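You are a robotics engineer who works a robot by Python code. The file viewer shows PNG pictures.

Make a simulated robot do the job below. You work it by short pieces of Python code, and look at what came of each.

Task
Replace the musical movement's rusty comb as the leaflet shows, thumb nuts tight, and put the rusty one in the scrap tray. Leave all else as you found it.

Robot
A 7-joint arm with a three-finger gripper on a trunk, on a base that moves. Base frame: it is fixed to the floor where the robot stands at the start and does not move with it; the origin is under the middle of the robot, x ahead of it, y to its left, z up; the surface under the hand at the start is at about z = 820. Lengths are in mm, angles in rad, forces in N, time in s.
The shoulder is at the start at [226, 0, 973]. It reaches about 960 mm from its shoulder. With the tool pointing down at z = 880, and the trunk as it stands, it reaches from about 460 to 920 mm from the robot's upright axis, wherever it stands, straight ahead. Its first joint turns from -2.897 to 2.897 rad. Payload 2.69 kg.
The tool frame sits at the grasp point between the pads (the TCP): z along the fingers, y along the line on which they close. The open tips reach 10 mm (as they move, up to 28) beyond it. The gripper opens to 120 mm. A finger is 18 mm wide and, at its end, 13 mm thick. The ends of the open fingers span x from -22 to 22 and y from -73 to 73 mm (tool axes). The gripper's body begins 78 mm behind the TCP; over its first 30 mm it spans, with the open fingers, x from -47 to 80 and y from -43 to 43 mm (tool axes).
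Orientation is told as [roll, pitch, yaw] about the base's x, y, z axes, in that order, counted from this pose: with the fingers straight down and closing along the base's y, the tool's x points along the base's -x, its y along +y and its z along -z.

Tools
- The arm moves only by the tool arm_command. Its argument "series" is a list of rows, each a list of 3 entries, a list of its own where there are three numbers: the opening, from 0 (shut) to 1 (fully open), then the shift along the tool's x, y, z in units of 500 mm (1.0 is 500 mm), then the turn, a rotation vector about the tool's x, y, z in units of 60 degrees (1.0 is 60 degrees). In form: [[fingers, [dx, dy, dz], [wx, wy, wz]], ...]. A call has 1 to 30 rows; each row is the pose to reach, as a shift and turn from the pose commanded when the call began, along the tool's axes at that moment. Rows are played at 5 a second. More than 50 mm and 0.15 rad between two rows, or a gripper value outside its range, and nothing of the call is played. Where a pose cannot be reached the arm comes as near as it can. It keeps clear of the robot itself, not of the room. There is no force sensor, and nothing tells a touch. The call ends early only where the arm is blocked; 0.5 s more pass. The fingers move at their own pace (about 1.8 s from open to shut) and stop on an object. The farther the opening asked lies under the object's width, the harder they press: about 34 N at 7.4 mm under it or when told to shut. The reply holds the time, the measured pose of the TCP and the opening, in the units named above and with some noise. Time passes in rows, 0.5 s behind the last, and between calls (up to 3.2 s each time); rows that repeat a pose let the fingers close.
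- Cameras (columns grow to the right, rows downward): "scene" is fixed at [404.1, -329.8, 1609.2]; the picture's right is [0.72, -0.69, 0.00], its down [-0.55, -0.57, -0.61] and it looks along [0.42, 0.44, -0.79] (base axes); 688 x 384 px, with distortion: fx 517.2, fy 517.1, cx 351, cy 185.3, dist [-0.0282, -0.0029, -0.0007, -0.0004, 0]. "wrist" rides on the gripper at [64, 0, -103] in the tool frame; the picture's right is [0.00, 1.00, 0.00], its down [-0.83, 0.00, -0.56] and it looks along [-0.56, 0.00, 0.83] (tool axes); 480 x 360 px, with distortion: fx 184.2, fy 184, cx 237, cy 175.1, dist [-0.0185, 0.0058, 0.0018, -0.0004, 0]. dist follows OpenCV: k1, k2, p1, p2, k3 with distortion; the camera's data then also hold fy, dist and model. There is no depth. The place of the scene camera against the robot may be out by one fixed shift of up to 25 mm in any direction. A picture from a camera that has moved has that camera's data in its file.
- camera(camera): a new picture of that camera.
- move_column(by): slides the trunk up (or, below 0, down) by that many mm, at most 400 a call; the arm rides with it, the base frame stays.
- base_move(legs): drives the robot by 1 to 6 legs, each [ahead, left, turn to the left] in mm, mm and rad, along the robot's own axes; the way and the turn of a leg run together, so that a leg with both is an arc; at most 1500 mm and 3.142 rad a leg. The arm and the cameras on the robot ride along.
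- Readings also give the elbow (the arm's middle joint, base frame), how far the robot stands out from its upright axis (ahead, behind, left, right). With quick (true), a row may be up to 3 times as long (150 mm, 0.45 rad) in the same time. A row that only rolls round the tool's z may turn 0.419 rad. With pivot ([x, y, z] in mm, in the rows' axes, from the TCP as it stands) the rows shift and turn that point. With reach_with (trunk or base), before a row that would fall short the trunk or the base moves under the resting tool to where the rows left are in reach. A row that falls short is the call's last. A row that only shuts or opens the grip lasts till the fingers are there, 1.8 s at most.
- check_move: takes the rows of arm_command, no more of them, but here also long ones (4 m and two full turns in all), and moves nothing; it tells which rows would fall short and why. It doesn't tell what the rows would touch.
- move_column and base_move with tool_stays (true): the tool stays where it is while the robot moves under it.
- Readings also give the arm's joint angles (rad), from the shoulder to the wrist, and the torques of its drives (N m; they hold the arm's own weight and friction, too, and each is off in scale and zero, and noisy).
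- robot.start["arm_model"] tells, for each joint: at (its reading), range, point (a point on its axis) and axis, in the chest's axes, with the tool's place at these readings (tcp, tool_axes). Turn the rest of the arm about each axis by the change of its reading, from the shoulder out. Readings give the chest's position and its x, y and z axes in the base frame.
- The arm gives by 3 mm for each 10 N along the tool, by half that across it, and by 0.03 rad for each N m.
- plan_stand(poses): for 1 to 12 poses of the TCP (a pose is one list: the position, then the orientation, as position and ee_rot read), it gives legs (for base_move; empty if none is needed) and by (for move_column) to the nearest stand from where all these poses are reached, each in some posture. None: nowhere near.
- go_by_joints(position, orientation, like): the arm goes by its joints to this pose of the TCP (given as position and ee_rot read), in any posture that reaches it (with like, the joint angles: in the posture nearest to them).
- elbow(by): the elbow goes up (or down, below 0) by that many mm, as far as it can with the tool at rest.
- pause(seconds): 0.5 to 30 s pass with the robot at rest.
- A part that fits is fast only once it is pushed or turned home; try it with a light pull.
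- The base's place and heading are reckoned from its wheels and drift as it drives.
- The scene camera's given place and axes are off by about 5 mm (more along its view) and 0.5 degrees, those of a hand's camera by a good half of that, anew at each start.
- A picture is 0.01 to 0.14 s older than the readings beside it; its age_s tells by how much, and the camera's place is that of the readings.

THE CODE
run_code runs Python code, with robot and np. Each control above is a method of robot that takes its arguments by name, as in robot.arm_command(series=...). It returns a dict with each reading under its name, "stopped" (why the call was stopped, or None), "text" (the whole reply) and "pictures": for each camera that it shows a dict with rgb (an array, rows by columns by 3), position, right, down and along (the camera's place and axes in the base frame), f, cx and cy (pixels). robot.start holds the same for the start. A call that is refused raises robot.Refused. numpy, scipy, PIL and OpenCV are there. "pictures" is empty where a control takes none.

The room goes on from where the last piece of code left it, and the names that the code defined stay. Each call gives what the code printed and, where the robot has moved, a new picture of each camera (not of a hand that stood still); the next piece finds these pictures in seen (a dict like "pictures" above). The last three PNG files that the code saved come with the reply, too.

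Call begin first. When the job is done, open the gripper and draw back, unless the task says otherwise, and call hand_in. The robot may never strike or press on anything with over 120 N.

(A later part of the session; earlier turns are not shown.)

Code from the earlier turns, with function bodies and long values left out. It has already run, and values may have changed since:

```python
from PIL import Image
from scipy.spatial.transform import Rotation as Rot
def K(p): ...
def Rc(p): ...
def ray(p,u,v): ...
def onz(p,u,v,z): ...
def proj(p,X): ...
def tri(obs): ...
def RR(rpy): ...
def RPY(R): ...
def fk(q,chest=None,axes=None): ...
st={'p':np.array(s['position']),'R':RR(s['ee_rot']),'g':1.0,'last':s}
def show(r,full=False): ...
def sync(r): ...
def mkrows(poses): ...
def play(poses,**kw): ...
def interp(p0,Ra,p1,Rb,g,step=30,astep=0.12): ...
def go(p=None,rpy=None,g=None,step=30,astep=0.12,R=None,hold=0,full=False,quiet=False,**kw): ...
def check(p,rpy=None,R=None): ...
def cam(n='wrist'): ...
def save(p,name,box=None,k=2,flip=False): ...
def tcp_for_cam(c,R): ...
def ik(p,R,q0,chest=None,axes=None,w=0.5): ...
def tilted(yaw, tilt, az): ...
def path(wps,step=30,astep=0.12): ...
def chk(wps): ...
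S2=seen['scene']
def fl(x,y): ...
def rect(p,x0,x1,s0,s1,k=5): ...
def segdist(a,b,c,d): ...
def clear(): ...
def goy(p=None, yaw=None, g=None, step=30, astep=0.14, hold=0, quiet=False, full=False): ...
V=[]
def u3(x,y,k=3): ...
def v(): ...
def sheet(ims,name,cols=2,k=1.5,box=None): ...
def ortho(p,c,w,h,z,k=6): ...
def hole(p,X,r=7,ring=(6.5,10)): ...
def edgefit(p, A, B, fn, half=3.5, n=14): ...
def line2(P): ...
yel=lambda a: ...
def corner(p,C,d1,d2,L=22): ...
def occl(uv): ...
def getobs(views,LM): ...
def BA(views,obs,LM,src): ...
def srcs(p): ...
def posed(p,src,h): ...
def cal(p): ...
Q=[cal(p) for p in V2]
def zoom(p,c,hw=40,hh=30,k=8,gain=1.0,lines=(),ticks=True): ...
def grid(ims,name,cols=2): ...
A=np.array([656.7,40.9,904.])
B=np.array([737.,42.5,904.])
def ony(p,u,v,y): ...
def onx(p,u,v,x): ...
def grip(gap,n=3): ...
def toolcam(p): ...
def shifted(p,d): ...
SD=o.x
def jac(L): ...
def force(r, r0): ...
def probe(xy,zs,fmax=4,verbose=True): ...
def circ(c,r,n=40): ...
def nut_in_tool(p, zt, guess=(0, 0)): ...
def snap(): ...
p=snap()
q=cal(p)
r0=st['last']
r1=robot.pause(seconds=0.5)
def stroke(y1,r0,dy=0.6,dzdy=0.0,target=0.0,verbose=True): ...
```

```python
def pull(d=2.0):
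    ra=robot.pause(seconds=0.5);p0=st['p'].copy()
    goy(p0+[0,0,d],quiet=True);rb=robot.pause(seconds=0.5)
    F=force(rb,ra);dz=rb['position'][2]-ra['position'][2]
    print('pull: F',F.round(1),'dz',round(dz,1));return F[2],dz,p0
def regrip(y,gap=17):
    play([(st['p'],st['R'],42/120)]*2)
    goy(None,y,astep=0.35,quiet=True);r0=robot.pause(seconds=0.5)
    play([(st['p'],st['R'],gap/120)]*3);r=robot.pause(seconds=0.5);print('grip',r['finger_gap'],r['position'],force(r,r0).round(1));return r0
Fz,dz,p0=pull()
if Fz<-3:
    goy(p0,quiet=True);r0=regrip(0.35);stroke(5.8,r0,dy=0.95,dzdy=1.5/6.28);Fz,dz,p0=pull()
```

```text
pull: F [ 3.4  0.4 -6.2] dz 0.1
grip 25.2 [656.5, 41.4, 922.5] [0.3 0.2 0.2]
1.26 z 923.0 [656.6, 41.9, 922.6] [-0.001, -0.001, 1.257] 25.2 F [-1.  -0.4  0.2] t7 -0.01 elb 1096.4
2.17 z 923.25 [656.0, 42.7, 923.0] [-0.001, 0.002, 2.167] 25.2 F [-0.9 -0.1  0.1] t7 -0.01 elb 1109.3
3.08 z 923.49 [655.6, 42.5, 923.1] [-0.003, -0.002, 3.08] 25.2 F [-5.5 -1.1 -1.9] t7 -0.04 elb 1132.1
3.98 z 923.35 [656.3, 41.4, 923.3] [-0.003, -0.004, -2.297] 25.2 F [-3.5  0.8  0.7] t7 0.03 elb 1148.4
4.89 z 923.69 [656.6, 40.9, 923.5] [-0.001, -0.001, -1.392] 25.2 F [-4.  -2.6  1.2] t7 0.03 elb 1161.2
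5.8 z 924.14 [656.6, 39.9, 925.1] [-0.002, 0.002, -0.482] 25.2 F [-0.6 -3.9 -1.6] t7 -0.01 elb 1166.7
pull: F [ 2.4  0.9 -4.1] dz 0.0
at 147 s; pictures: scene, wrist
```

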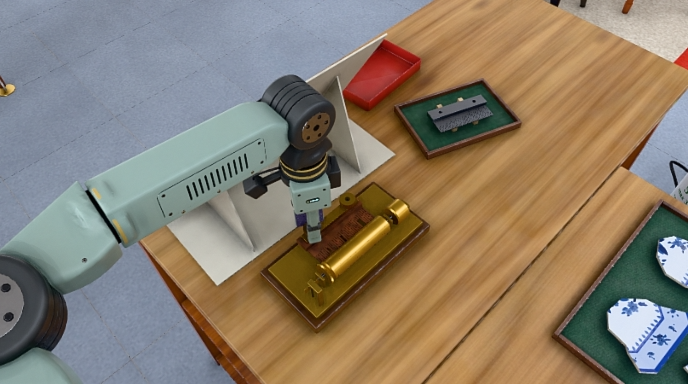

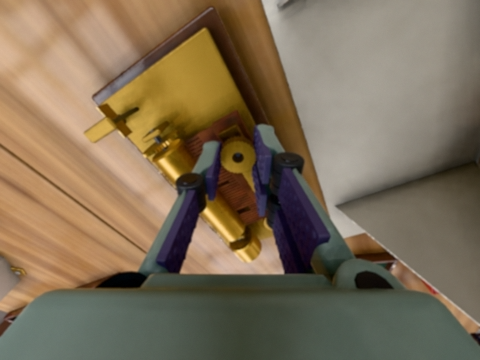

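```python
nst=2
while nst<6 and dz<1.0:
    goy(p0,quiet=True);r0=regrip(0.35);r=stroke(5.8,r0,dy=1.4,dzdy=1.5/6.28);nst+=1
    print('stroke',nst,'nut in tool',nut_in_tool(snap(),17.5));Fz,dz,p0=pull(2.5)
    if r['stopped']: break
```

```text
grip 25.2 [657.7, 41.0, 924.2] [-0.1 -0.   0.5]
1.71 z 924.46 [656.9, 41.0, 923.1] [-0.003, -0.003, 1.713] 25.2 F [-1.5  3.7 -0.1] t7 -0.01 elb 1107.8
3.08 z 924.77 [654.6, 41.3, 924.6] [0.0, -0.005, 3.08] 25.2 F [-6.4 -0.5  0.6] t7 -0.01 elb 1134.0
4.44 z 925.2 [657.0, 40.6, 924.9] [-0.002, -0.003, -1.846] 25.2 F [-7.9 -2.6 -0.7] t7 0.0 elb 1149.7
5.8 z 925.4 [658.7, 40.0, 925.2] [-0.001, -0.002, -0.48] 25.2 F [ 1.5 -2.7 -0.7] t7 -0.01 elb 1169.8
stroke 3 nut in tool (array([ 1.16, -0.12]), np.float64(8.346177247428532))
pull: F [-0.  -0.2 -4. ] dz 0.0
grip 25.1 [657.2, 40.1, 925.3] [ 0.2 -0.4  0.1]
1.71 z 925.72 [656.7, 40.1, 925.5] [-0.001, -0.001, 1.715] 25.1 F [-0.8  3.7  0.6] t7 0.0 elb 1110.7
3.08 z 926.16 [656.2, 41.4, 925.3] [-0.001, -0.004, 3.076] 25.1 F [-3.4 -2.3 -1.4] t7 -0.03 elb 1137.0
4.44 z 926.23 [656.6, 41.1, 925.5] [-0.002, -0.005, -1.845] 25.1 F [-4.2 -2.9 -0.9] t7 -0.01 elb 1155.0
5.8 z 926.39 [658.1, 41.5, 927.4] [-0.002, -0.004, -0.481] 25.1 F [-0.2 -1.5 -1. ] t7 -0.03 elb 1172.2
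stroke 4 nut in tool (array([ 0.75, -0.4 ]), np.float64(8.30167014662375))
pull: F [-0.8 -0.6 -5.2] dz 0.0
grip 25.1 [657.0, 41.6, 927.5] [ 0.2 -0.5  0.1]
1.71 z 926.72 [656.3, 41.7, 926.4] [-0.001, -0.002, 1.715] 25.1 F [-2.7  1.3 -0.2] t7 0.0 elb 1111.6
3.08 z 927.01 [656.6, 41.1, 927.9] [0.0, 0.0, 3.076] 25.1 F [-0.7 -0.1  0.9] t7 0.0 elb 1137.1
4.44 z 927.5 [656.6, 41.3, 929.0] [-0.001, -0.004, -1.847] 25.1 F [-3.3 -3.1  0.4] t7 0.01 elb 1153.9
5.8 z 927.9 [656.5, 41.5, 928.8] [0.001, 0.0, -0.478] 25.1 F [ 0.  -1.5  0.6] t7 0.04 elb 1158.7
stroke 5 nut in tool (array([ 1.23, -0.36]), np.float64(8.248184757935867))
pull: F [-0.3  0.1 -0.3] dz -0.2
grip 25.2 [657.5, 41.4, 928.7] [ 0.1 -0.1 -0. ]
1.71 z 928.22 [657.4, 41.4, 928.7] [-0.001, 0.0, 1.718] 25.2 F [ 0.2 -0.1  2.7] t7 0.07 elb 1118.9
3.08 z 929.03 [657.6, 41.2, 928.8] [-0.002, -0.006, 3.075] 25.2 F [-1.3 -1.3  0.1] t7 0.02 elb 1151.6
4.44 z 929.38 [656.7, 39.7, 930.0] [0.002, 0.004, -1.849] 25.2 F [0.8 0.4 1.4] t7 0.02 elb 1159.5
5.8 z 929.95 [657.2, 40.2, 930.5] [0.0, 0.0, -0.48] 25.2 F [-0.4 -1.   0.4] t7 0.0 elb 1164.3
stroke 6 nut in tool (array([ 1.76, -0.37]), np.float64(8.146792673336403))
pull: F [-0.4 -0.5  0.4] dz 3.1
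at 225 s; pictures: scene, wrist
```

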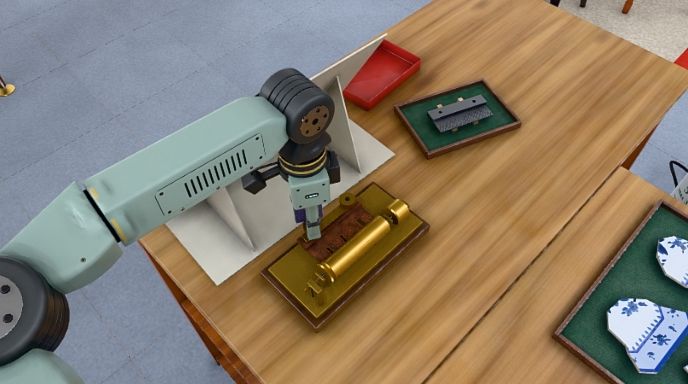

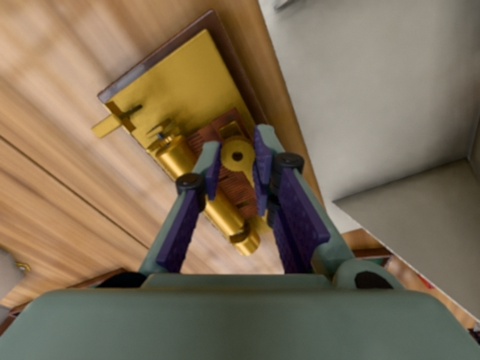

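```python
goy(st['p']+[0,0,12],step=4);goy([A[0],A[1],965],step=10)
goy([A[0]-10,A[1]-35,965],np.pi+1.2);pa=snap()
goy([630,-140,965],np.pi,full=True);goy([630,-140,865]);pb=snap()
grid([zoom(cal(pa),A-[0,0,10],50,40,6,1.4),zoom(pb,(237,160),50,40,6,1.4)],'a.png')
print(nut_in_tool(pb,17.5))
```

```text
t 225.5 pos [656.9, 41.5, 943.7] rot [-0.001, 0.001, -0.484] gap 25.2 stopped None
t 226.6 pos [656.5, 41.4, 962.8] rot [-0.002, 0.001, -0.482] gap 25.2 stopped None
t 229.1 pos [648.1, 6.7, 966.0] rot [0.003, 0.0, -1.94] gap 25.2 stopped None
t 231.8 pos [631.8, -140.0, 963.2] rot [-0.004, 0.0, -3.14] gap 25.2 stopped None
 q [-1.395, 1.803, 1.283, 1.923, 1.251, 1.754, -0.6] tau [-1.64, 13.17, -10.29, -3.08, -0.07, -0.05, 0.06] elbow [323.1, 30.7, 1123.1] trunk [-610.0, 3.0] base [-1.9, -304.4, -0.012]
t 233.1 pos [630.0, -140.7, 864.5] rot [-0.001, 0.001, -3.137] gap 25.2 stopped None
(array([ 1.62, -0.25]), np.float64(7.739205927187976))
at 234 s; pictures: scene, wrist, a.png
```

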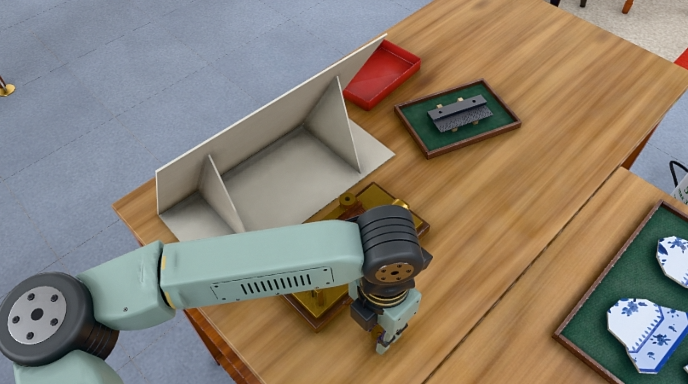

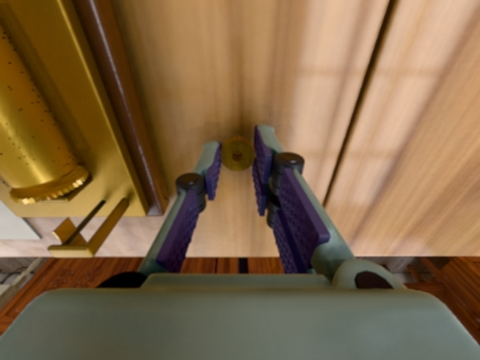

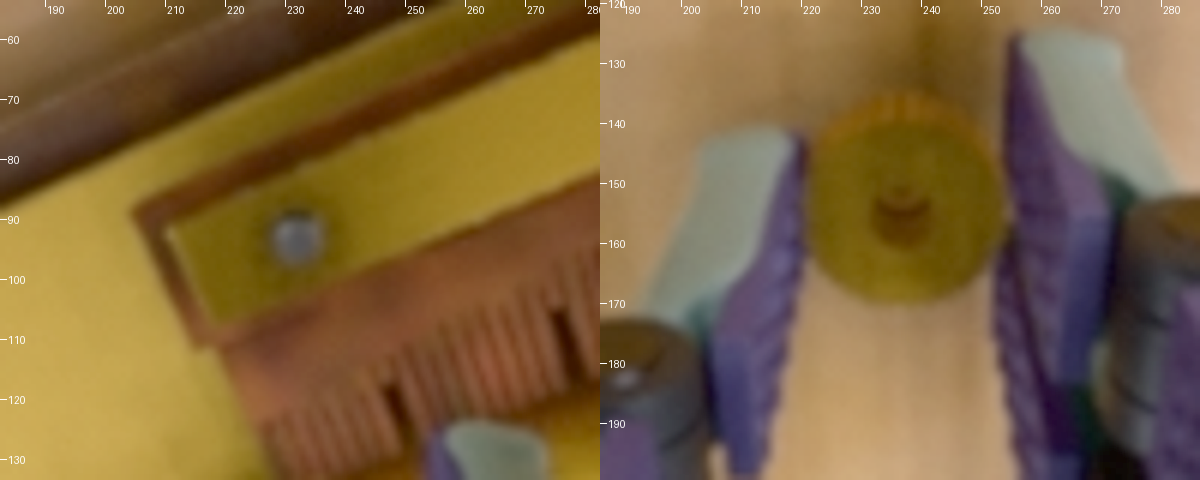

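```python
z,F=probe([630,-140],[860,857,855,854,853,852,851,850,849,848,847,846],fmax=3)
```

```text
860 [630.2, -139.7, 859.2] F [-0. -0. -0.] 25.2
857 [631.1, -140.8, 857.0] F [-0.   0.1  0.9] 25.2
855 [631.3, -139.5, 853.9] F [-0.1  0.2  0.1] 25.2
854 [629.8, -139.1, 854.9] F [0.1 0.1 3.1] 25.2
at 236 s; pictures: scene, wrist
```

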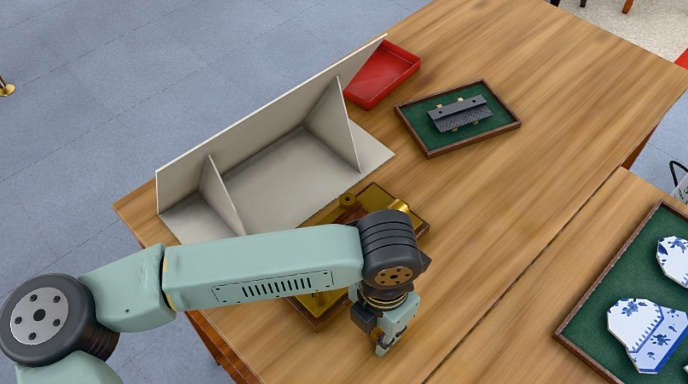

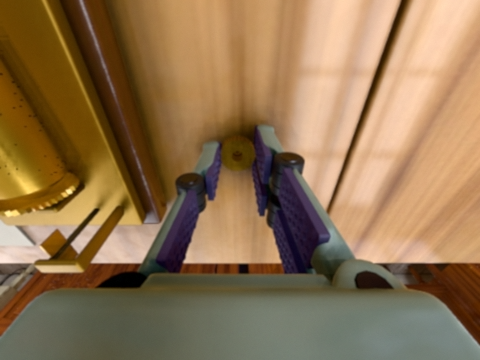

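```python
ra=robot.pause(seconds=0.5)
for z in (853,852):
    r=goy([630,-140,z],quiet=True);F=force(r,ra);print(z,r['position'],F.round(1))
    if F[2]>4: break
```

```text
853 [629.8, -139.2, 854.9] [-0.9 -0.1  4.8]
at 236 s; pictures: scene, wrist
```

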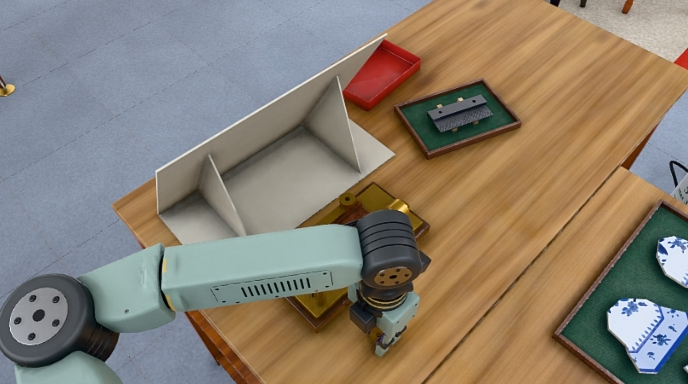

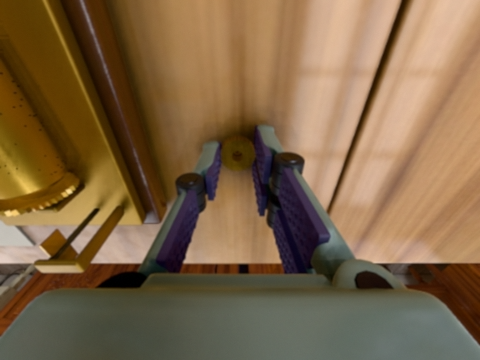

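```python
goy([630,-140,854.5],quiet=True);play([(st['p'],st['R'],44/120)]*2);goy([630,-140,875],step=7,quiet=True);pc=snap()
goy([650,-130,960]);goy([B[0],B[1]-20,955],2.0);pd=snap()
goy([B[0],B[1],945],0.35,full=True);clear()
goy([B[0],B[1],921.5],step=8,hold=1,full=True);clear()
p=snap();q=cal(p);print('true pose est',q['T'][0]);print('nut in tool',nut_in_tool(p,921.5-904),'world',hole(q,B)[2],hole(cal(pd),B)[2])
grid([zoom(pc,(237,145),50,40,6,1.4),zoom(cal(pd),A-[0,0,10],50,40,6,1.4),zoom(toolcam(p),(237,160),50,40,6,1.3,[circ([0,0,17.5],13.5),circ([0,0,17.5],4)]),zoom(q,A-[0,0,10],50,40,6,1.4)],'a.png')
```

```text
t 240.5 pos [650.6, -130.0, 959.4] rot [0.001, -0.001, -3.137] gap 44.4 stopped None
t 242.7 pos [735.7, 21.4, 955.8] rot [0.004, 0.002, 2.002] gap 44.4 stopped None
t 246.0 pos [737.9, 42.9, 946.2] rot [-0.004, -0.002, 0.354] gap 44.4 stopped None
 q [-1.201, 1.745, 1.403, 1.169, 1.47, 1.787, 2.786] tau [-0.98, 19.57, -8.91, -0.68, -0.06, 0.04, -0.02] elbow [386.5, 10.0, 1099.2] trunk [-610.0, 3.0] base [-1.9, -304.4, -0.012]
  clearance to stand edge: forearm 119 upper 172 wrist 92 elbow [ 386.87    9.98 1099.33]
t 246.8 pos [736.7, 43.0, 921.2] rot [-0.001, -0.001, 0.348] gap 44.4 stopped None
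 q [-1.213, 1.712, 1.424, 1.204, 1.489, 1.756, 2.779] tau [-1.27, 19.85, -9.35, -0.81, 0.03, -0.08, 0.04] elbow [384.6, 14.1, 1087.7] trunk [-610.0, 3.0] base [-1.9, -304.4, -0.012]
  clearance to stand edge: forearm 111 upper 171 wrist 94 elbow [ 383.95   13.89 1086.87]
true pose est [737.09  42.62 921.79]
nut in tool (array([ 0.76, -0.34]), np.float64(8.672570656323504)) world [736.64  42.07] [737.6   42.44]
at 247 s; pictures: scene, wrist, a.png
```

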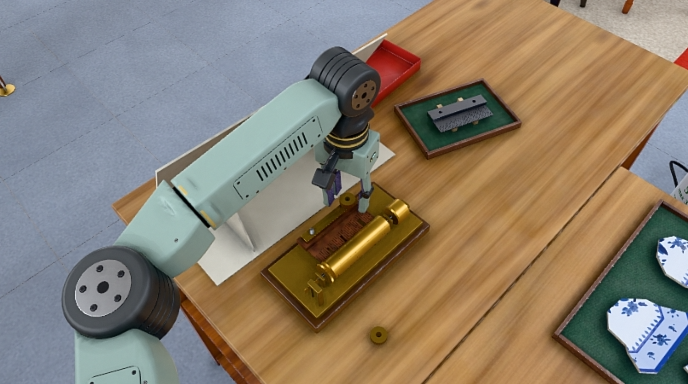

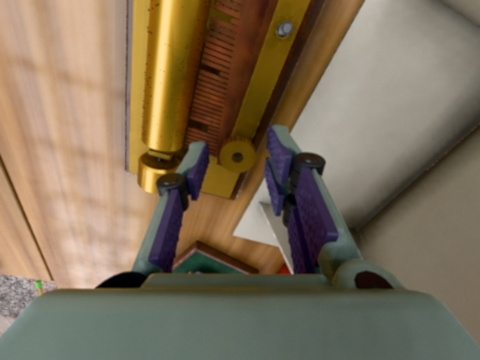

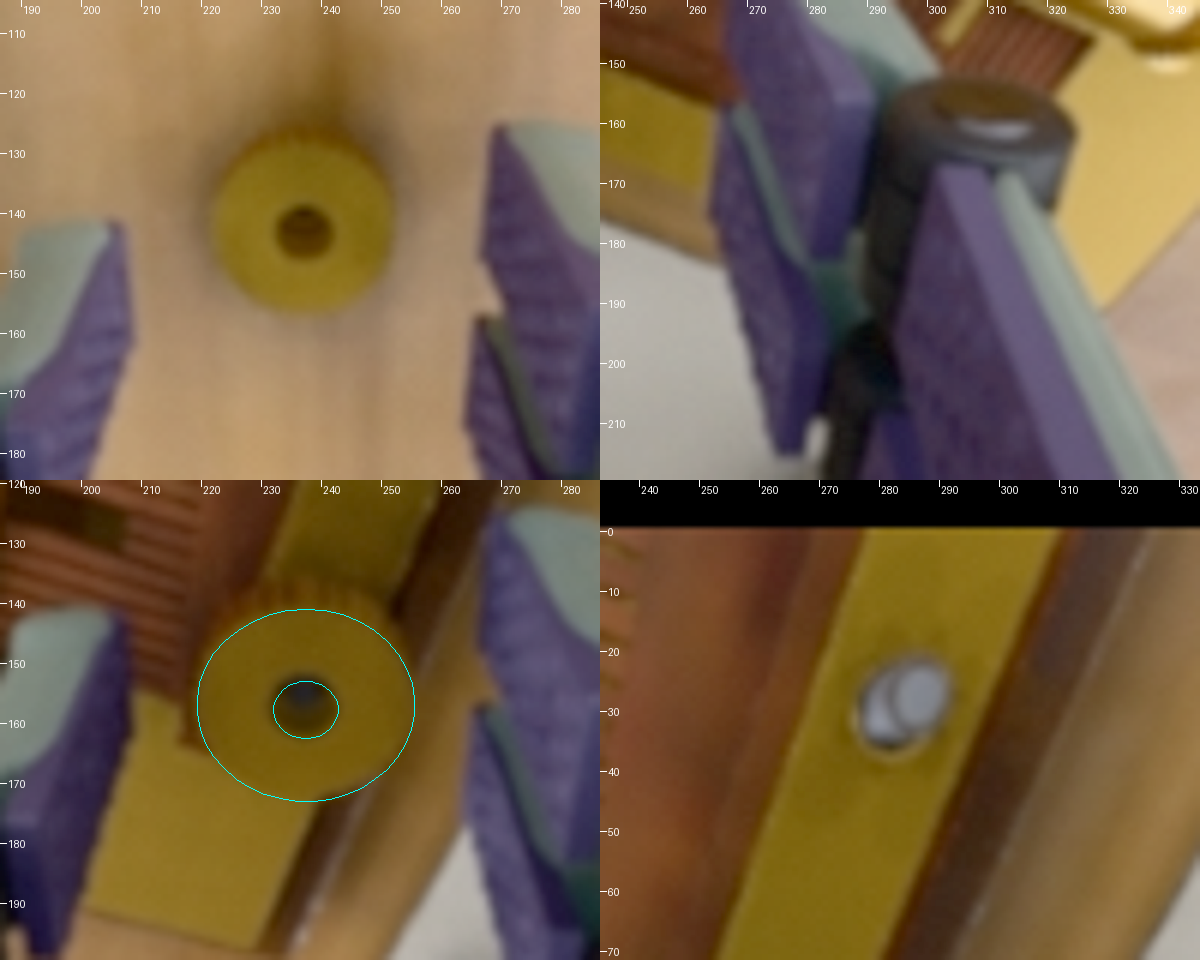

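```python
r0=st['last'];grip(17)
for y in (0.5,0.8):
    r=goy(None,y,astep=0.08,quiet=True);print(round(y,2),r['position'],r['finger_gap'],'F',force(r,r0).round(1),'t7',r['joint torques'][6],r['stopped'])
nst=0;PB=[]
while nst<6:
    r=stroke(5.8,r0,dy=1.4,dzdy=1.25/6.28);nst+=1
    PB.append(snap());print('stroke',nst,'nut in tool',nut_in_tool(PB[-1],17.5));Fz,dz,p0=pull(3)
    if r['stopped'] or Fz>-2.5: break
    goy(p0,quiet=True);r0=regrip(0.35)
```

```text
t 248.7 pos [737.8, 42.3, 921.1] rot [-0.003, -0.001, 0.353] gap 25.0 stopped None
0.5 [737.7, 42.5, 921.1] 25.0 F [ 4.3  0.1 -1.6] t7 -0.07 None
0.8 [737.8, 42.3, 920.7] 25.0 F [ 2.4 -1.3 -1.7] t7 -0.05 None
2.05 z 921.75 [736.2, 43.2, 918.4] [-0.003, -0.006, 2.057] 25.0 F [-3.4  0.9 -2.2] t7 -0.02 elb 1097.2
3.3 z 921.6 [736.4, 42.9, 921.3] [-0.002, -0.003, -2.977] 25.0 F [-5.  -1.7 -2.5] t7 -0.03 elb 1106.3
4.55 z 921.4 [736.1, 42.3, 919.3] [0.003, -0.01, -1.727] 25.0 F [-5.9 -4.3 -2.9] t7 0.01 elb 1113.5
5.8 z 921.13 [736.7, 42.1, 921.3] [-0.004, -0.002, -0.485] 25.0 F [-1.1 -3.6 -2.6] t7 -0.02 elb 1129.6
stroke 1 nut in tool (array([0.1 , 0.23]), np.float64(8.522350977821013))
pull: F [ 1.2 -1.3 -3.2] dz 0.0
grip 25.1 [738.1, 42.0, 922.2] [ 2.  -1.8  0.4]
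1.71 z 921.4 [736.0, 43.5, 921.7] [0.0, 0.0, 1.72] 25.1 F [-2.2  1.3 -0.1] t7 0.03 elb 1092.6
3.08 z 921.66 [735.9, 43.7, 920.7] [-0.001, -0.001, 3.076] 25.1 F [-4.9 -0.9 -0.6] t7 -0.03 elb 1102.8
4.44 z 921.81 [735.9, 41.7, 922.0] [-0.003, -0.005, -1.844] 25.1 F [-5.8 -4.1 -0.7] t7 -0.02 elb 1112.8
5.8 z 921.95 [737.6, 41.9, 921.5] [-0.001, -0.004, -0.477] 25.1 F [-3.  -2.2  1. ] t7 -0.02 elb 1129.9
stroke 2 nut in tool (array([-0.16,  0.08]), np.float64(8.511888703385491))
pull: F [-0.3 -0.3 -5.4] dz 0.0
grip 25.3 [737.2, 42.1, 921.9] [-0.1 -0.5  0.4]
1.71 z 922.22 [736.4, 42.7, 922.4] [0.002, -0.002, 1.712] 25.3 F [-2.5  2.3  0. ] t7 -0.04 elb 1091.2
3.08 z 922.5 [735.9, 41.9, 922.7] [0.001, -0.006, 3.078] 25.3 F [-4.9 -0.4 -1.9] t7 0.03 elb 1103.7
4.44 z 922.42 [736.8, 41.9, 924.0] [0.002, -0.003, -1.844] 25.3 F [-4.1 -2.3 -1.9] t7 0.0 elb 1117.7
5.8 z 922.34 [735.7, 41.8, 923.2] [-0.002, -0.004, -0.479] 25.3 F [-3.8 -2.  -0.2] t7 -0.03 elb 1130.6
stroke 3 nut in tool (array([-0.14, -0.11]), np.float64(8.526338075536751))
pull: F [-0.  -0.  -3.7] dz 0.0
grip 24.8 [738.6, 41.6, 922.4] [-0.2  0.2 -0. ]
1.71 z 922.61 [737.0, 43.2, 922.7] [0.002, 0.0, 1.716] 24.8 F [-2.4  0.7 -3.1] t7 0.0 elb 1091.9
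3.08 z 922.32 [736.1, 42.4, 922.1] [0.001, -0.007, 3.083] 24.8 F [-8.8 -3.   0.6] t7 0.02 elb 1099.1
4.44 z 922.7 [736.0, 40.8, 922.9] [-0.001, -0.004, -1.84] 24.8 F [-4.3 -4.7 -0.8] t7 0.01 elb 1115.7
5.8 z 922.82 [738.5, 41.5, 922.9] [-0.004, -0.003, -0.481] 24.8 F [-2.4 -3.7 -1. ] t7 0.0 elb 1127.9
stroke 4 nut in tool (array([-0.11, -0.27]), np.float64(8.53729136092458))
pull: F [ 1.7  0.2 -5.9] dz 0.0
grip 25.1 [738.4, 42.3, 922.8] [-0.1  0.2  0.4]
1.71 z 923.09 [737.1, 44.2, 922.9] [0.001, -0.007, 1.718] 25.1 F [-1.5  2.4  0.2] t7 0.01 elb 1094.0
3.08 z 923.4 [734.4, 42.4, 922.8] [0.002, -0.008, 3.08] 24.9 F [-9.  -1.1  1.7] t7 0.03 elb 1103.1
4.44 z 923.99 [737.2, 41.2, 923.6] [-0.002, -0.002, -1.844] 24.9 F [-3.6 -4.5  0.3] t7 0.06 elb 1117.6
5.8 z 924.3 [737.4, 41.8, 923.6] [0.001, 0.002, -0.479] 24.9 F [ 1.  -2.8  0.2] t7 0.02 elb 1131.9
stroke 5 nut in tool (array([ 0.09, -0.31]), np.float64(8.54405720144776))
pull: F [-2.7 -0.4 -0.7] dz 3.0
at 337 s; pictures: scene, wrist
```

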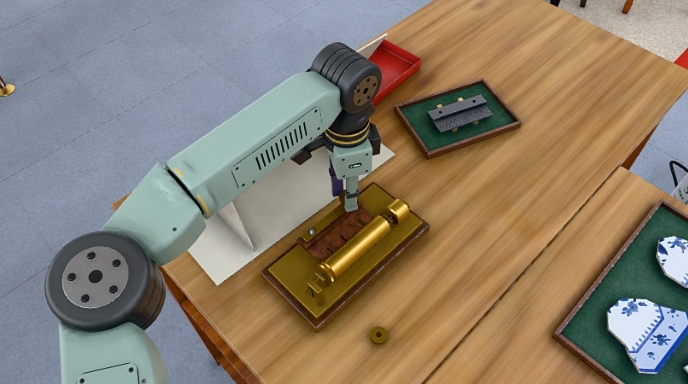

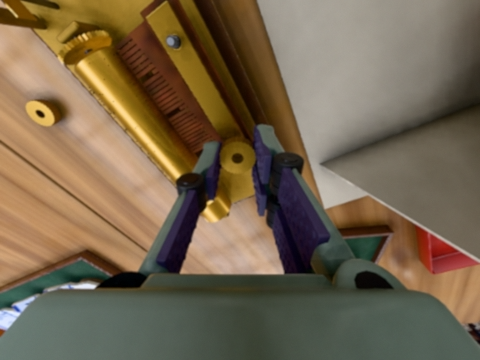

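```python
ra=robot.pause(seconds=0.5)
r=goy(st['p']+[0,0,4],step=2);print(force(r,ra).round(1))
r=goy(st['p']+[0,0,10],step=4);print(force(r,ra).round(1))
goy([B[0],B[1],965],step=10)
goy([B[0]-20,B[1]-45,965],np.pi+1.2)
goy([700,-140,965],np.pi,full=True);goy([700,-140,865]);pb=snap();print(nut_in_tool(pb,17.5))
z,F=probe([700,-140],[860,857,855,854,853,852,851,850,849,848,847,846],fmax=4.5)
```

```text
t 338.4 pos [736.2, 42.8, 932.5] rot [0.002, 0.004, -0.48] gap 24.9 stopped None
[1.3 2.6 1.1]
t 339.2 pos [737.5, 40.6, 943.0] rot [0.001, 0.002, -0.48] gap 24.9 stopped None
[1.5 2.  0.4]
t 340.2 pos [737.3, 44.4, 966.5] rot [0.001, 0.002, -0.48] gap 24.9 stopped None
t 342.7 pos [717.2, -3.3, 964.5] rot [0.0, 0.004, -1.944] gap 24.9 stopped None
t 345.0 pos [698.6, -139.7, 967.0] rot [0.002, 0.004, -3.139] gap 24.9 stopped None
 q [-1.232, 1.829, 1.363, 1.695, 1.285, 1.733, -0.522] tau [-1.51, 15.13, -10.52, -2.46, -0.13, -0.09, 0.05] elbow [372.7, 8.3, 1134.2] trunk [-610.0, 3.0] base [-1.9, -304.4, -0.012]
t 346.2 pos [698.5, -138.1, 863.4] rot [0.002, 0.004, -3.137] gap 24.9 stopped None
(array([-0.29, -0.28]), np.float64(8.338734856292586))
860 [699.1, -137.4, 861.0] F [-0. -0. -0.] 24.9
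857 [700.4, -138.7, 857.7] F [-0.2  0.  -0.2] 24.9
855 [699.1, -138.6, 855.5] F [-0.  -0.  -0.5] 24.9
854 [699.4, -139.0, 853.8] F [-0.1 -0.   0.3] 24.9
853 [699.4, -139.0, 853.8] F [ 0.2  0.  -0.3] 24.9
852 [700.1, -138.5, 852.6] F [-0.2 -0.2  0.1] 24.9
851 [700.1, -138.5, 852.6] F [-0.3 -0.   0.8] 24.9
850 [701.1, -140.0, 850.6] F [ 0.5 -0.5 -0.5] 24.9
849 [700.7, -138.7, 849.0] F [0.2 0.1 0.1] 24.9
848 [700.7, -138.7, 848.6] F [0.1 0.1 2. ] 24.9
847 [700.7, -138.7, 848.6] F [-0.1 -0.1  3.2] 24.9
846 [700.6, -138.7, 848.5] F [-0.4 -0.   5.9] 24.9
at 352 s; pictures: scene, wrist
```

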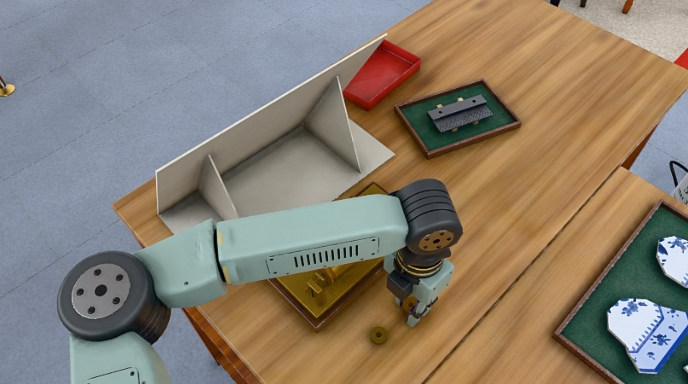

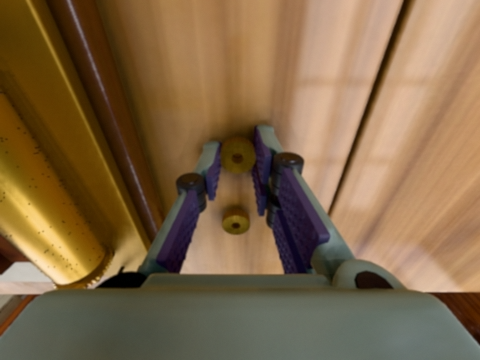

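```python
goy([700,-140,848.5],quiet=True);play([(st['p'],st['R'],44/120)]*2);goy([700,-140,875],step=7,quiet=True);pc2=snap()
goy([690,-130,900],g=1.0);N1=snap()
goy([690,-120,960]);
V3=[]
for p,y in [([700,-5,940],4.712),([740,25,935],np.pi),([697,30,930],np.pi/2),([650,25,935],0.35)]:
    goy(p,y);V3.append(snap())
Q3=[cal(p) for p in V3]
grid([zoom(q,A-[0,0,12],30,22,8,1.3) for q in Q3]+[zoom(q,B-[0,0,12],30,22,8,1.3) for q in Q3],'a.png',cols=4)
```

```text
t 356.4 pos [690.2, -129.9, 899.9] rot [-0.004, 0.002, -3.138] gap 115.8 stopped None
t 357.9 pos [689.8, -121.5, 959.5] rot [-0.002, 0.004, -3.138] gap 119.5 stopped None
t 360.6 pos [699.0, -3.9, 940.6] rot [0.0, -0.006, -1.571] gap 119.5 stopped None
t 364.0 pos [739.8, 25.6, 934.0] rot [-0.002, 0.004, -3.139] gap 119.5 stopped None
t 367.3 pos [696.5, 31.1, 930.4] rot [0.003, 0.003, 1.571] gap 119.5 stopped None
t 370.0 pos [650.8, 24.9, 935.2] rot [0.0, -0.004, 0.35] gap 119.5 stopped None
at 370 s; pictures: scene, wrist, a.png
```

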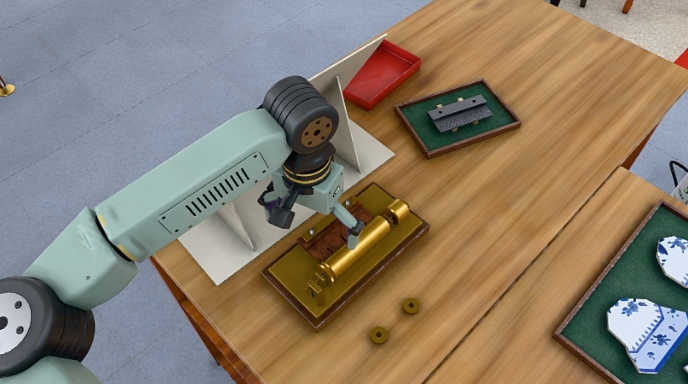

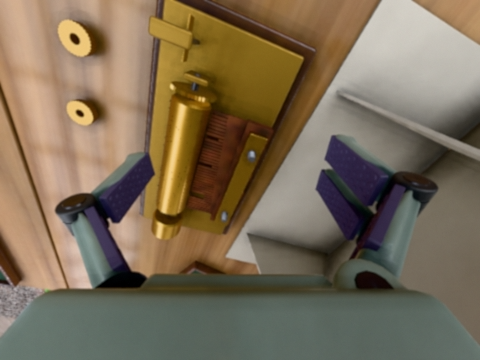

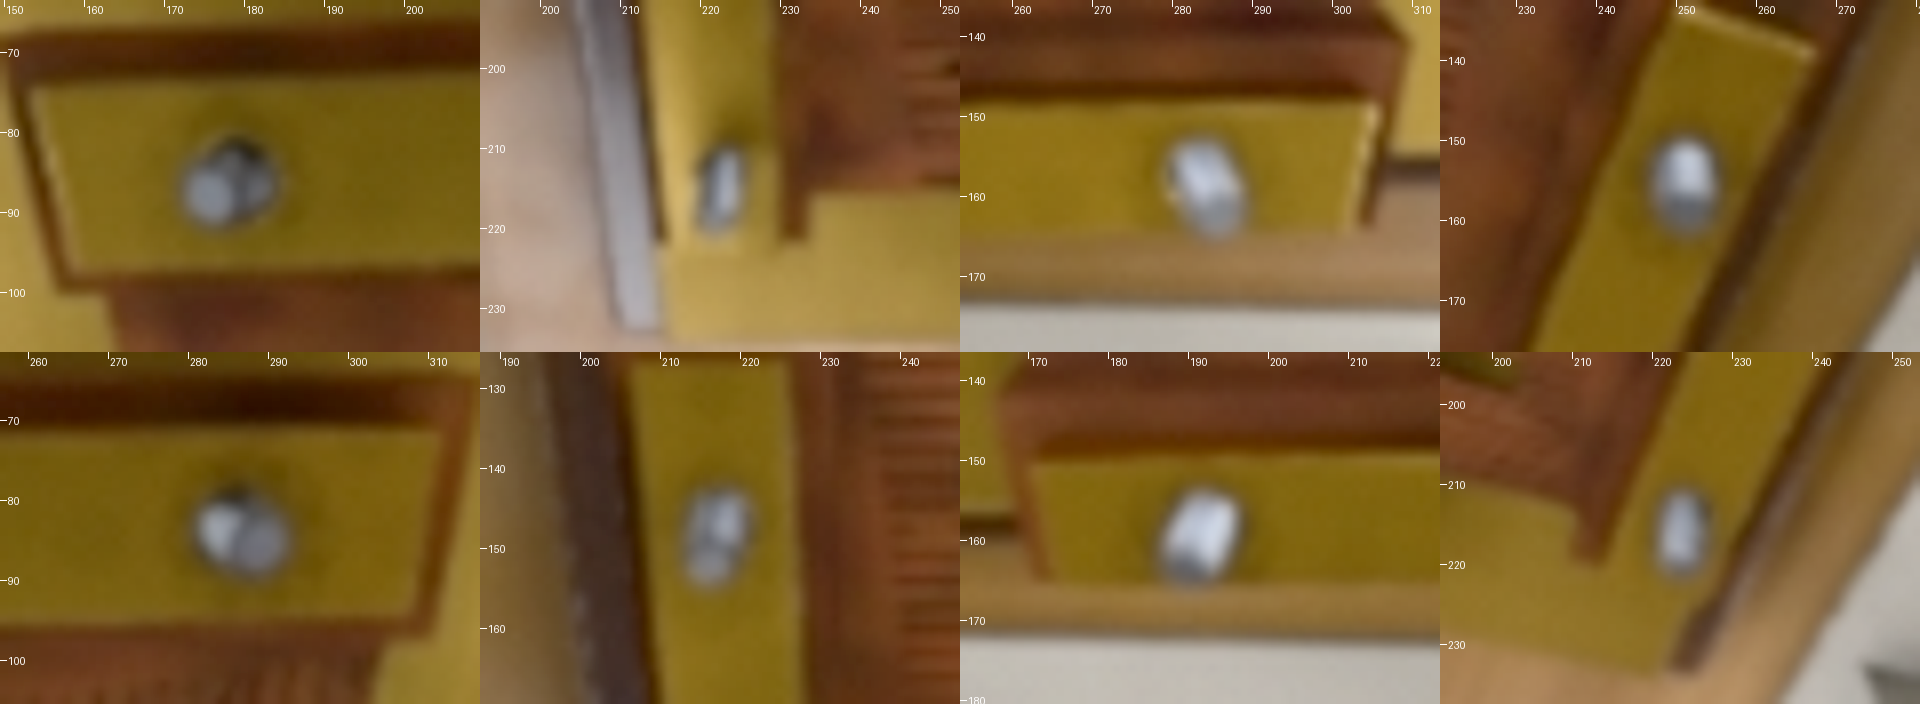

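```python
SA,e=tri([(Q3[0],175.8,88),(Q3[2],285.8,162.3),(Q3[3],251.2,159.3)]);print(SA,e)
SB,e=tri([(Q3[0],288.7,85.5),(Q3[1],216,152.2),(Q3[2],190,163)]);print(SB,e)
print(tri([(Q3[0],153.5,74.3),(Q3[2],303,164.5),(Q3[3],267.5,139)]),tri([(Q3[0],159,97.3),(Q3[2],306,148.3),(Q3[3],249.5,133)]))
print(tri([(Q3[0],311.7,71.3),(Q3[2],173,165.8)]),tri([(Q3[0],308,95),(Q3[2],170,150.3)]))
TH=0.021
M=np.array([696.9,41.7])
goy([M[0],M[1],945],np.pi+TH,g=32/120,full=True)
goy([M[0],M[1],918],step=8,quiet=True);p=snap()
r0=goy([M[0],M[1],911.5],step=3,hold=1,full=True);clear()
p2=snap()
def rectxy(c,lx,ly,z,th=0):
    R=Rot.from_euler('z',th).as_matrix();return np.array([[c[0],c[1],z]+R@[a*lx/2,b*ly/2,0] for a,b in((1,1),(1,-1),(-1,-1),(-1,1),(1,1))])
Image.fromarray(zoom(toolcam(p2),(237,150),70,100,5,1.3,[rectxy((0,0),116,16.5,22.5),circ([40,0,11.5],2.5),circ([-40,0,11.5],2.5)])).save('a.png')
```

```text
[656.42  40.8  900.04] [array([1. , 0.1]), array([ 0.9, -0.2]), array([0.3, 0.2])]
[736.61  42.81 899.69] [array([ 0.5, -0.2]), array([ 0.6, -0.3]), array([0.6, 0.5])]
(array([637.96,  48.72, 890.03]), [array([0.3, 0.1]), array([ 0.2, -0.1]), array([0.2, 0.1])]) (array([638.48,  32.51, 889.94]), [array([0.5, 0.2]), array([ 0.4, -0.3]), array([0.5, 0.2])])
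(array([755.03,  51.  , 889.7 ]), [array([1.1, 0.1]), array([ 0.9, -0.1])]) (array([754.78,  34.9 , 890.97]), [array([0.3, 0. ]), array([ 0.3, -0. ])])
t 375.0 pos [697.9, 40.3, 946.2] rot [-0.003, -0.004, -3.12] gap 31.8 stopped None
 q [-1.34, 1.892, 1.571, 1.349, 1.258, 1.644, -0.049] tau [-1.57, 18.49, -9.56, -2.34, -0.12, -0.06, -0.02] elbow [340.6, 14.7, 1143.7] trunk [-610.0, 3.0] base [-1.9, -304.4, -0.012]
t 377.5 pos [696.0, 43.4, 911.9] rot [-0.002, -0.004, -3.123] gap 31.8 stopped None
 q [-1.351, 1.852, 1.602, 1.384, 1.292, 1.595, -0.058] tau [-1.26, 18.14, -9.86, -2.2, -0.04, -0.07, 0.04] elbow [337.0, 23.5, 1129.5] trunk [-610.0, 3.0] base [-1.9, -304.4, -0.012]
  clearance to stand edge: forearm 108 upper 204 wrist 93 elbow [ 336.03   23.41 1129.21]
at 378 s; pictures: scene, wrist, a.png
```

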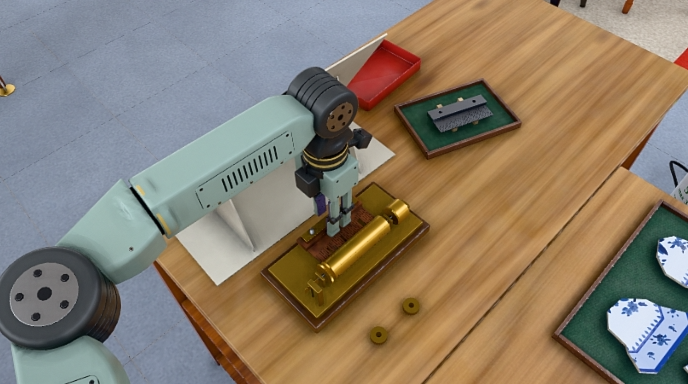

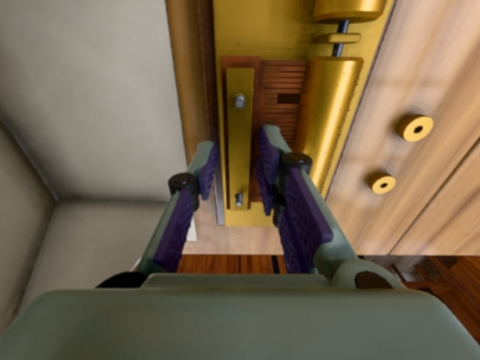

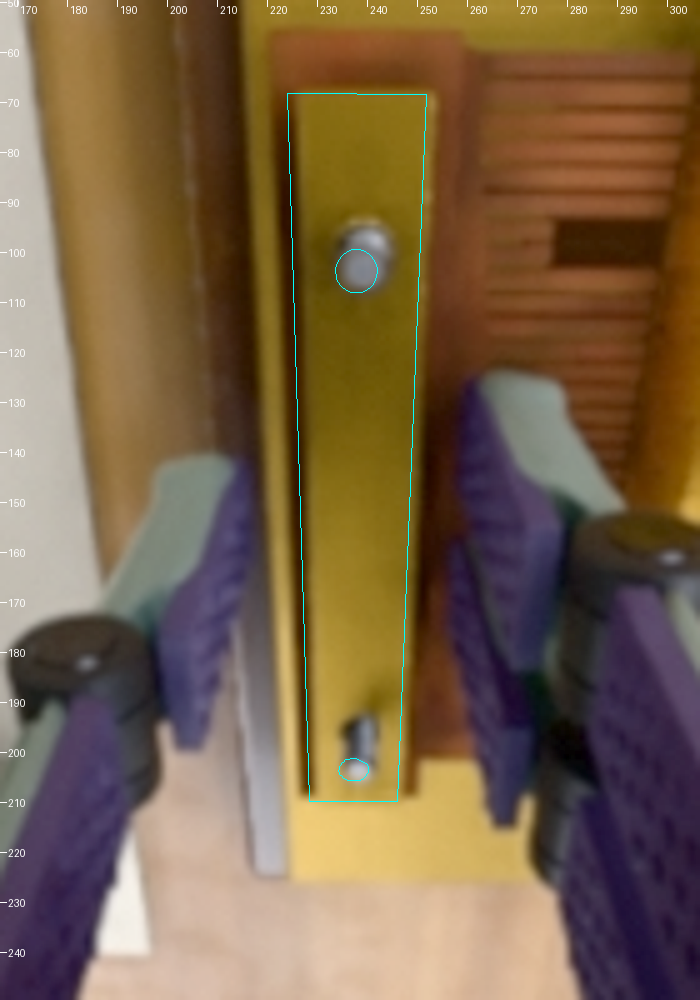

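```python
goy([M[0],M[1]-0.6,911.5],quiet=True);r0=robot.pause(seconds=0.5)
grip(8);REFBAR=snap();print(force(st['last'],r0).round(1))
for z in (913,915,918,922,927,932,938):
    r=goy([M[0],M[1]-0.6,z],quiet=True);F=force(r,r0);print(z,r['position'],r['finger_gap'],F.round(1))
    if F[2]<-8: break
PBAR=snap()
grid([zoom(toolcam(p),(237,140),45,90,6,1.3,[rectxy((0,0),116,16.5,22.5),circ([40,0,22.5],4.2),circ([-40,0,22.5],4.2)]) for p in (REFBAR,PBAR)],'a.png')
```

```text
t 380.3 pos [698.0, 41.8, 912.1] rot [0.0, -0.005, -3.116] gap 15.8 stopped None
[ 0.2 -1.6  0.1]
913 [697.8, 41.9, 914.8] 15.8 [ 0.2 -0.5 -1.5]
915 [697.4, 41.2, 916.0] 15.8 [ 0.2 -0.2 -1.4]
918 [697.4, 40.2, 918.2] 15.8 [ 0.4  1.5 -1.5]
922 [698.9, 41.4, 923.4] 15.8 [-0.5 -0.4 -0.9]
927 [697.7, 41.6, 928.7] 15.8 [-0.   0.2 -1.7]
932 [698.2, 41.7, 930.4] 15.8 [ 0.1 -0.1 -0.4]
938 [697.1, 40.5, 937.6] 15.8 [ 0.3  0.3 -1.5]
at 386 s; pictures: scene, wrist, a.png
```

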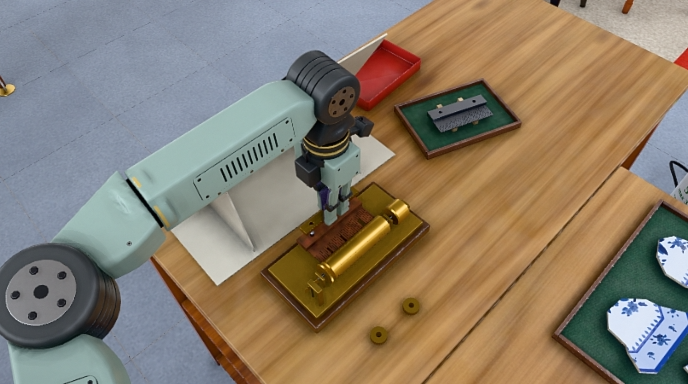

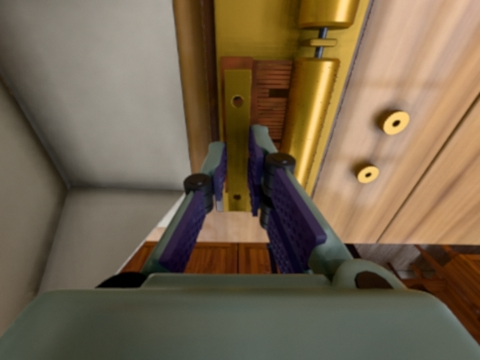

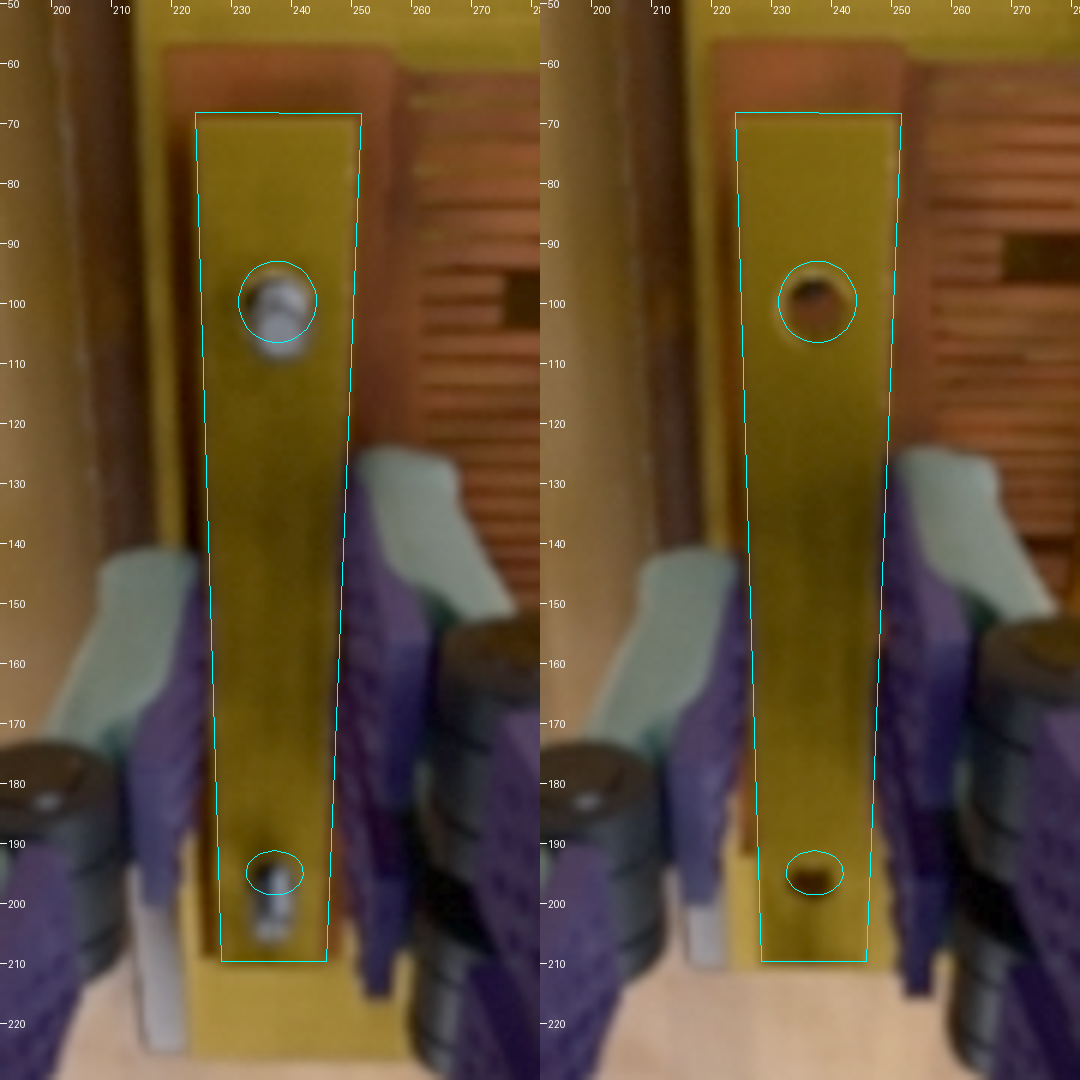

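```python
goy([M[0],M[1],960],step=10,quiet=True);goy([760,-100,960]);goy([815,-140,900],full=True);goy([815,-140,862])
z,F=probe([815,-140],[858,854,852,851,850,849,848,847,846,845],fmax=4.5)
```

```text
t 388.9 pos [761.4, -99.2, 961.6] rot [0.0, 0.001, -3.113] gap 15.8 stopped None
t 390.1 pos [815.2, -138.3, 901.0] rot [0.002, 0.001, -3.113] gap 15.8 stopped None
 q [-0.923, 1.845, 1.658, 1.262, 1.283, 1.571, -0.361] tau [-1.36, 20.29, -9.9, -2.7, 0.0, -0.12, 0.03] elbow [462.7, -50.4, 1126.5] trunk [-610.0, 3.0] base [-1.9, -304.4, -0.012]
t 391.0 pos [816.2, -139.0, 862.1] rot [0.002, 0.001, -3.115] gap 15.8 stopped None
858 [815.8, -138.7, 858.3] F [-0. -0. -0.] 15.8
854 [815.1, -137.5, 853.7] F [ 0.6  0.2 -0.3] 15.8
852 [816.1, -139.8, 851.8] F [-0.1 -0.3  0.9] 15.8
851 [814.8, -139.8, 851.1] F [-0.1 -0.1  0.4] 15.8
850 [816.5, -139.0, 849.6] F [ 0.1 -0.4 -0.8] 15.8
849 [816.5, -138.8, 849.7] F [ 0.3 -0.1 -0.6] 15.8
848 [816.5, -138.8, 849.7] F [-0.3 -0.1  0.8] 15.8
847 [815.0, -138.5, 849.2] F [0.2 0.  1.2] 15.8
846 [815.2, -138.5, 849.0] F [-1.9  0.6  5.3] 15.8
at 395 s; pictures: scene, wrist
```

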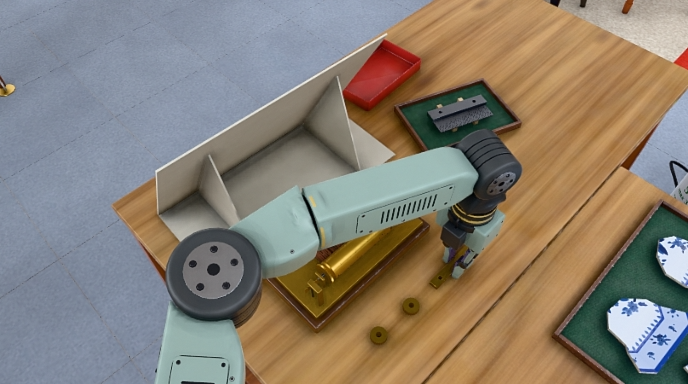

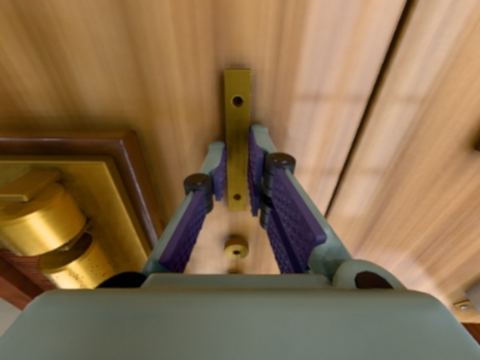

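```python
goy([815,-140,848.5],quiet=True);play([(st['p'],st['R'],32/120)]*2);goy([815,-140,880],step=8,quiet=True);PB2=snap()
goy([760,-100,960],g=1.0)
Sc=shifted(S2,SD)
for n,uv,z in [('h1',(440.2,112),845),('h2',(474,101),845),('red a',(343,91),845),('red b',(368,101),845),('red c',(420.5,59),845),('red d',(385,39.5),845),('tray a',(428,153),835),('tray b',(521,121),835),('tray c',(483,79),835),('tray d',(394,106),835),('tab far1',(437,0),819),('tab far2',(545,0),819),('tab far 3',(688,70),819)]:
    print(n,onz(Sc,*uv,z))
r=robot.plan_stand(poses=[[1060,90,870,0,0,2.8],[1060,90,950,0,0,2.8],[1050,280,870,0,0,3.14],[1050,280,950,0,0,3.14]]);print(r['text'])
r=robot.plan_stand(poses=[[1060,90,870,0,0,2.8],[1060,90,950,0,0,2.8]]);print(r['text'])
```

```text
t 399.7 pos [759.1, -100.6, 960.5] rot [-0.004, 0.0, -3.119] gap 115.3 stopped None
h1 [1058.42  103.47  845.  ]
h2 [1135.03   75.09  845.  ]
red a [956.92 291.53 845.  ]
red b [973.78 231.67 845.  ]
red c [1156.88  246.35  845.  ]
red d [1150.3   353.01  845.  ]
tray a [962.49  51.41 835.  ]
tray b [1167.52  -24.8   835.  ]
tray c [1215.11  110.61  835.  ]
tray d [1010.26  189.54  835.  ]
tab far1 [1395.68  397.92  819.  ]
tab far2 [1601.74  198.63  819.  ]
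tab far 3 [1602.66 -193.05  819.  ]
legs: [[675.0, 1050.0, 0.0], [0.0, 0.0, -0.524]]
by: 0.0
legs: [[750.0, 1050.0, 0.0], [0.0, 0.0, -0.524]]
by: 0.0
at 400 s; pictures: scene, wrist
```

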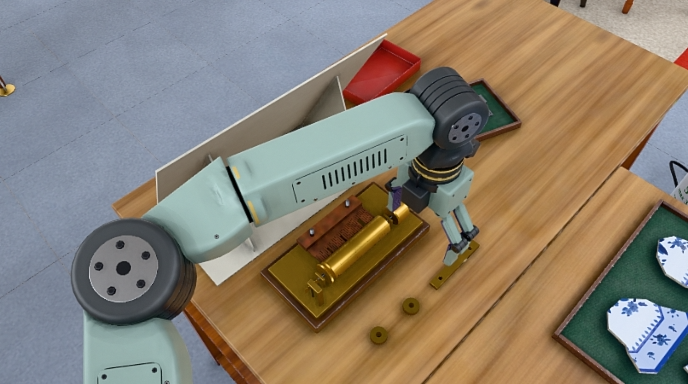

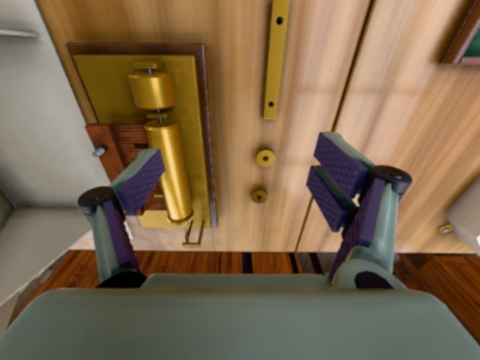

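```python
print('stanchion',onz(Sc,6,90,0),'cabinet',onz(V[0] if False else Q[10],270,236,0))
V4=[]
for p,y in [([700,-5,935],4.712),([740,25,930],np.pi)]:
    goy(p,y);V4.append(snap())
Q4=[cal(p) for p in V4]
goy([M[0],M[1]-0.4,935],np.pi+TH,g=38/120,hold=4)
goy([M[0],M[1]-0.4,910],step=8,quiet=True)
r0=goy([M[0],M[1]-0.4,902.5],step=3,hold=1,full=True);clear()
p2=snap()
Image.fromarray(zoom(toolcam(p2),(247,140),80,100,5,1.3,[rectxy((0,0),128,24,21.5),circ([40,0,2.5],2.5),circ([-40,0,2.5],2.5)])).save('a.png')
grid([ortho(Q4[0],(697,20),150,100,881,6)[0],ortho(Q4[1],(697,20),150,100,881,6)[0]],'b.png',1)
```

```text
stanchion [ 452.3  2100.65    0.  ] cabinet [-607.12 -270.87    0.  ]
t 402.5 pos [701.1, -5.4, 935.7] rot [0.003, 0.001, -1.567] gap 119.8 stopped None
t 405.8 pos [740.5, 24.7, 931.6] rot [0.0, 0.006, 3.139] gap 119.8 stopped None
t 407.6 pos [696.5, 41.3, 935.2] rot [-0.003, 0.0, -3.12] gap 38.2 stopped None
t 409.5 pos [696.8, 41.6, 904.2] rot [-0.003, 0.0, -3.12] gap 38.2 stopped None
 q [-1.354, 1.784, 1.546, 1.401, 1.367, 1.63, -0.084] tau [-1.11, 18.23, -9.95, -1.92, -0.03, -0.07, 0.0] elbow [335.5, 29.1, 1114.8] trunk [-610.0, 3.0] base [-1.9, -304.4, -0.012]
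  clearance to stand edge: forearm 106 upper 198 wrist 96 elbow [ 337.47   29.11 1110.46]
at 410 s; pictures: scene, wrist, a.png, b.png
```

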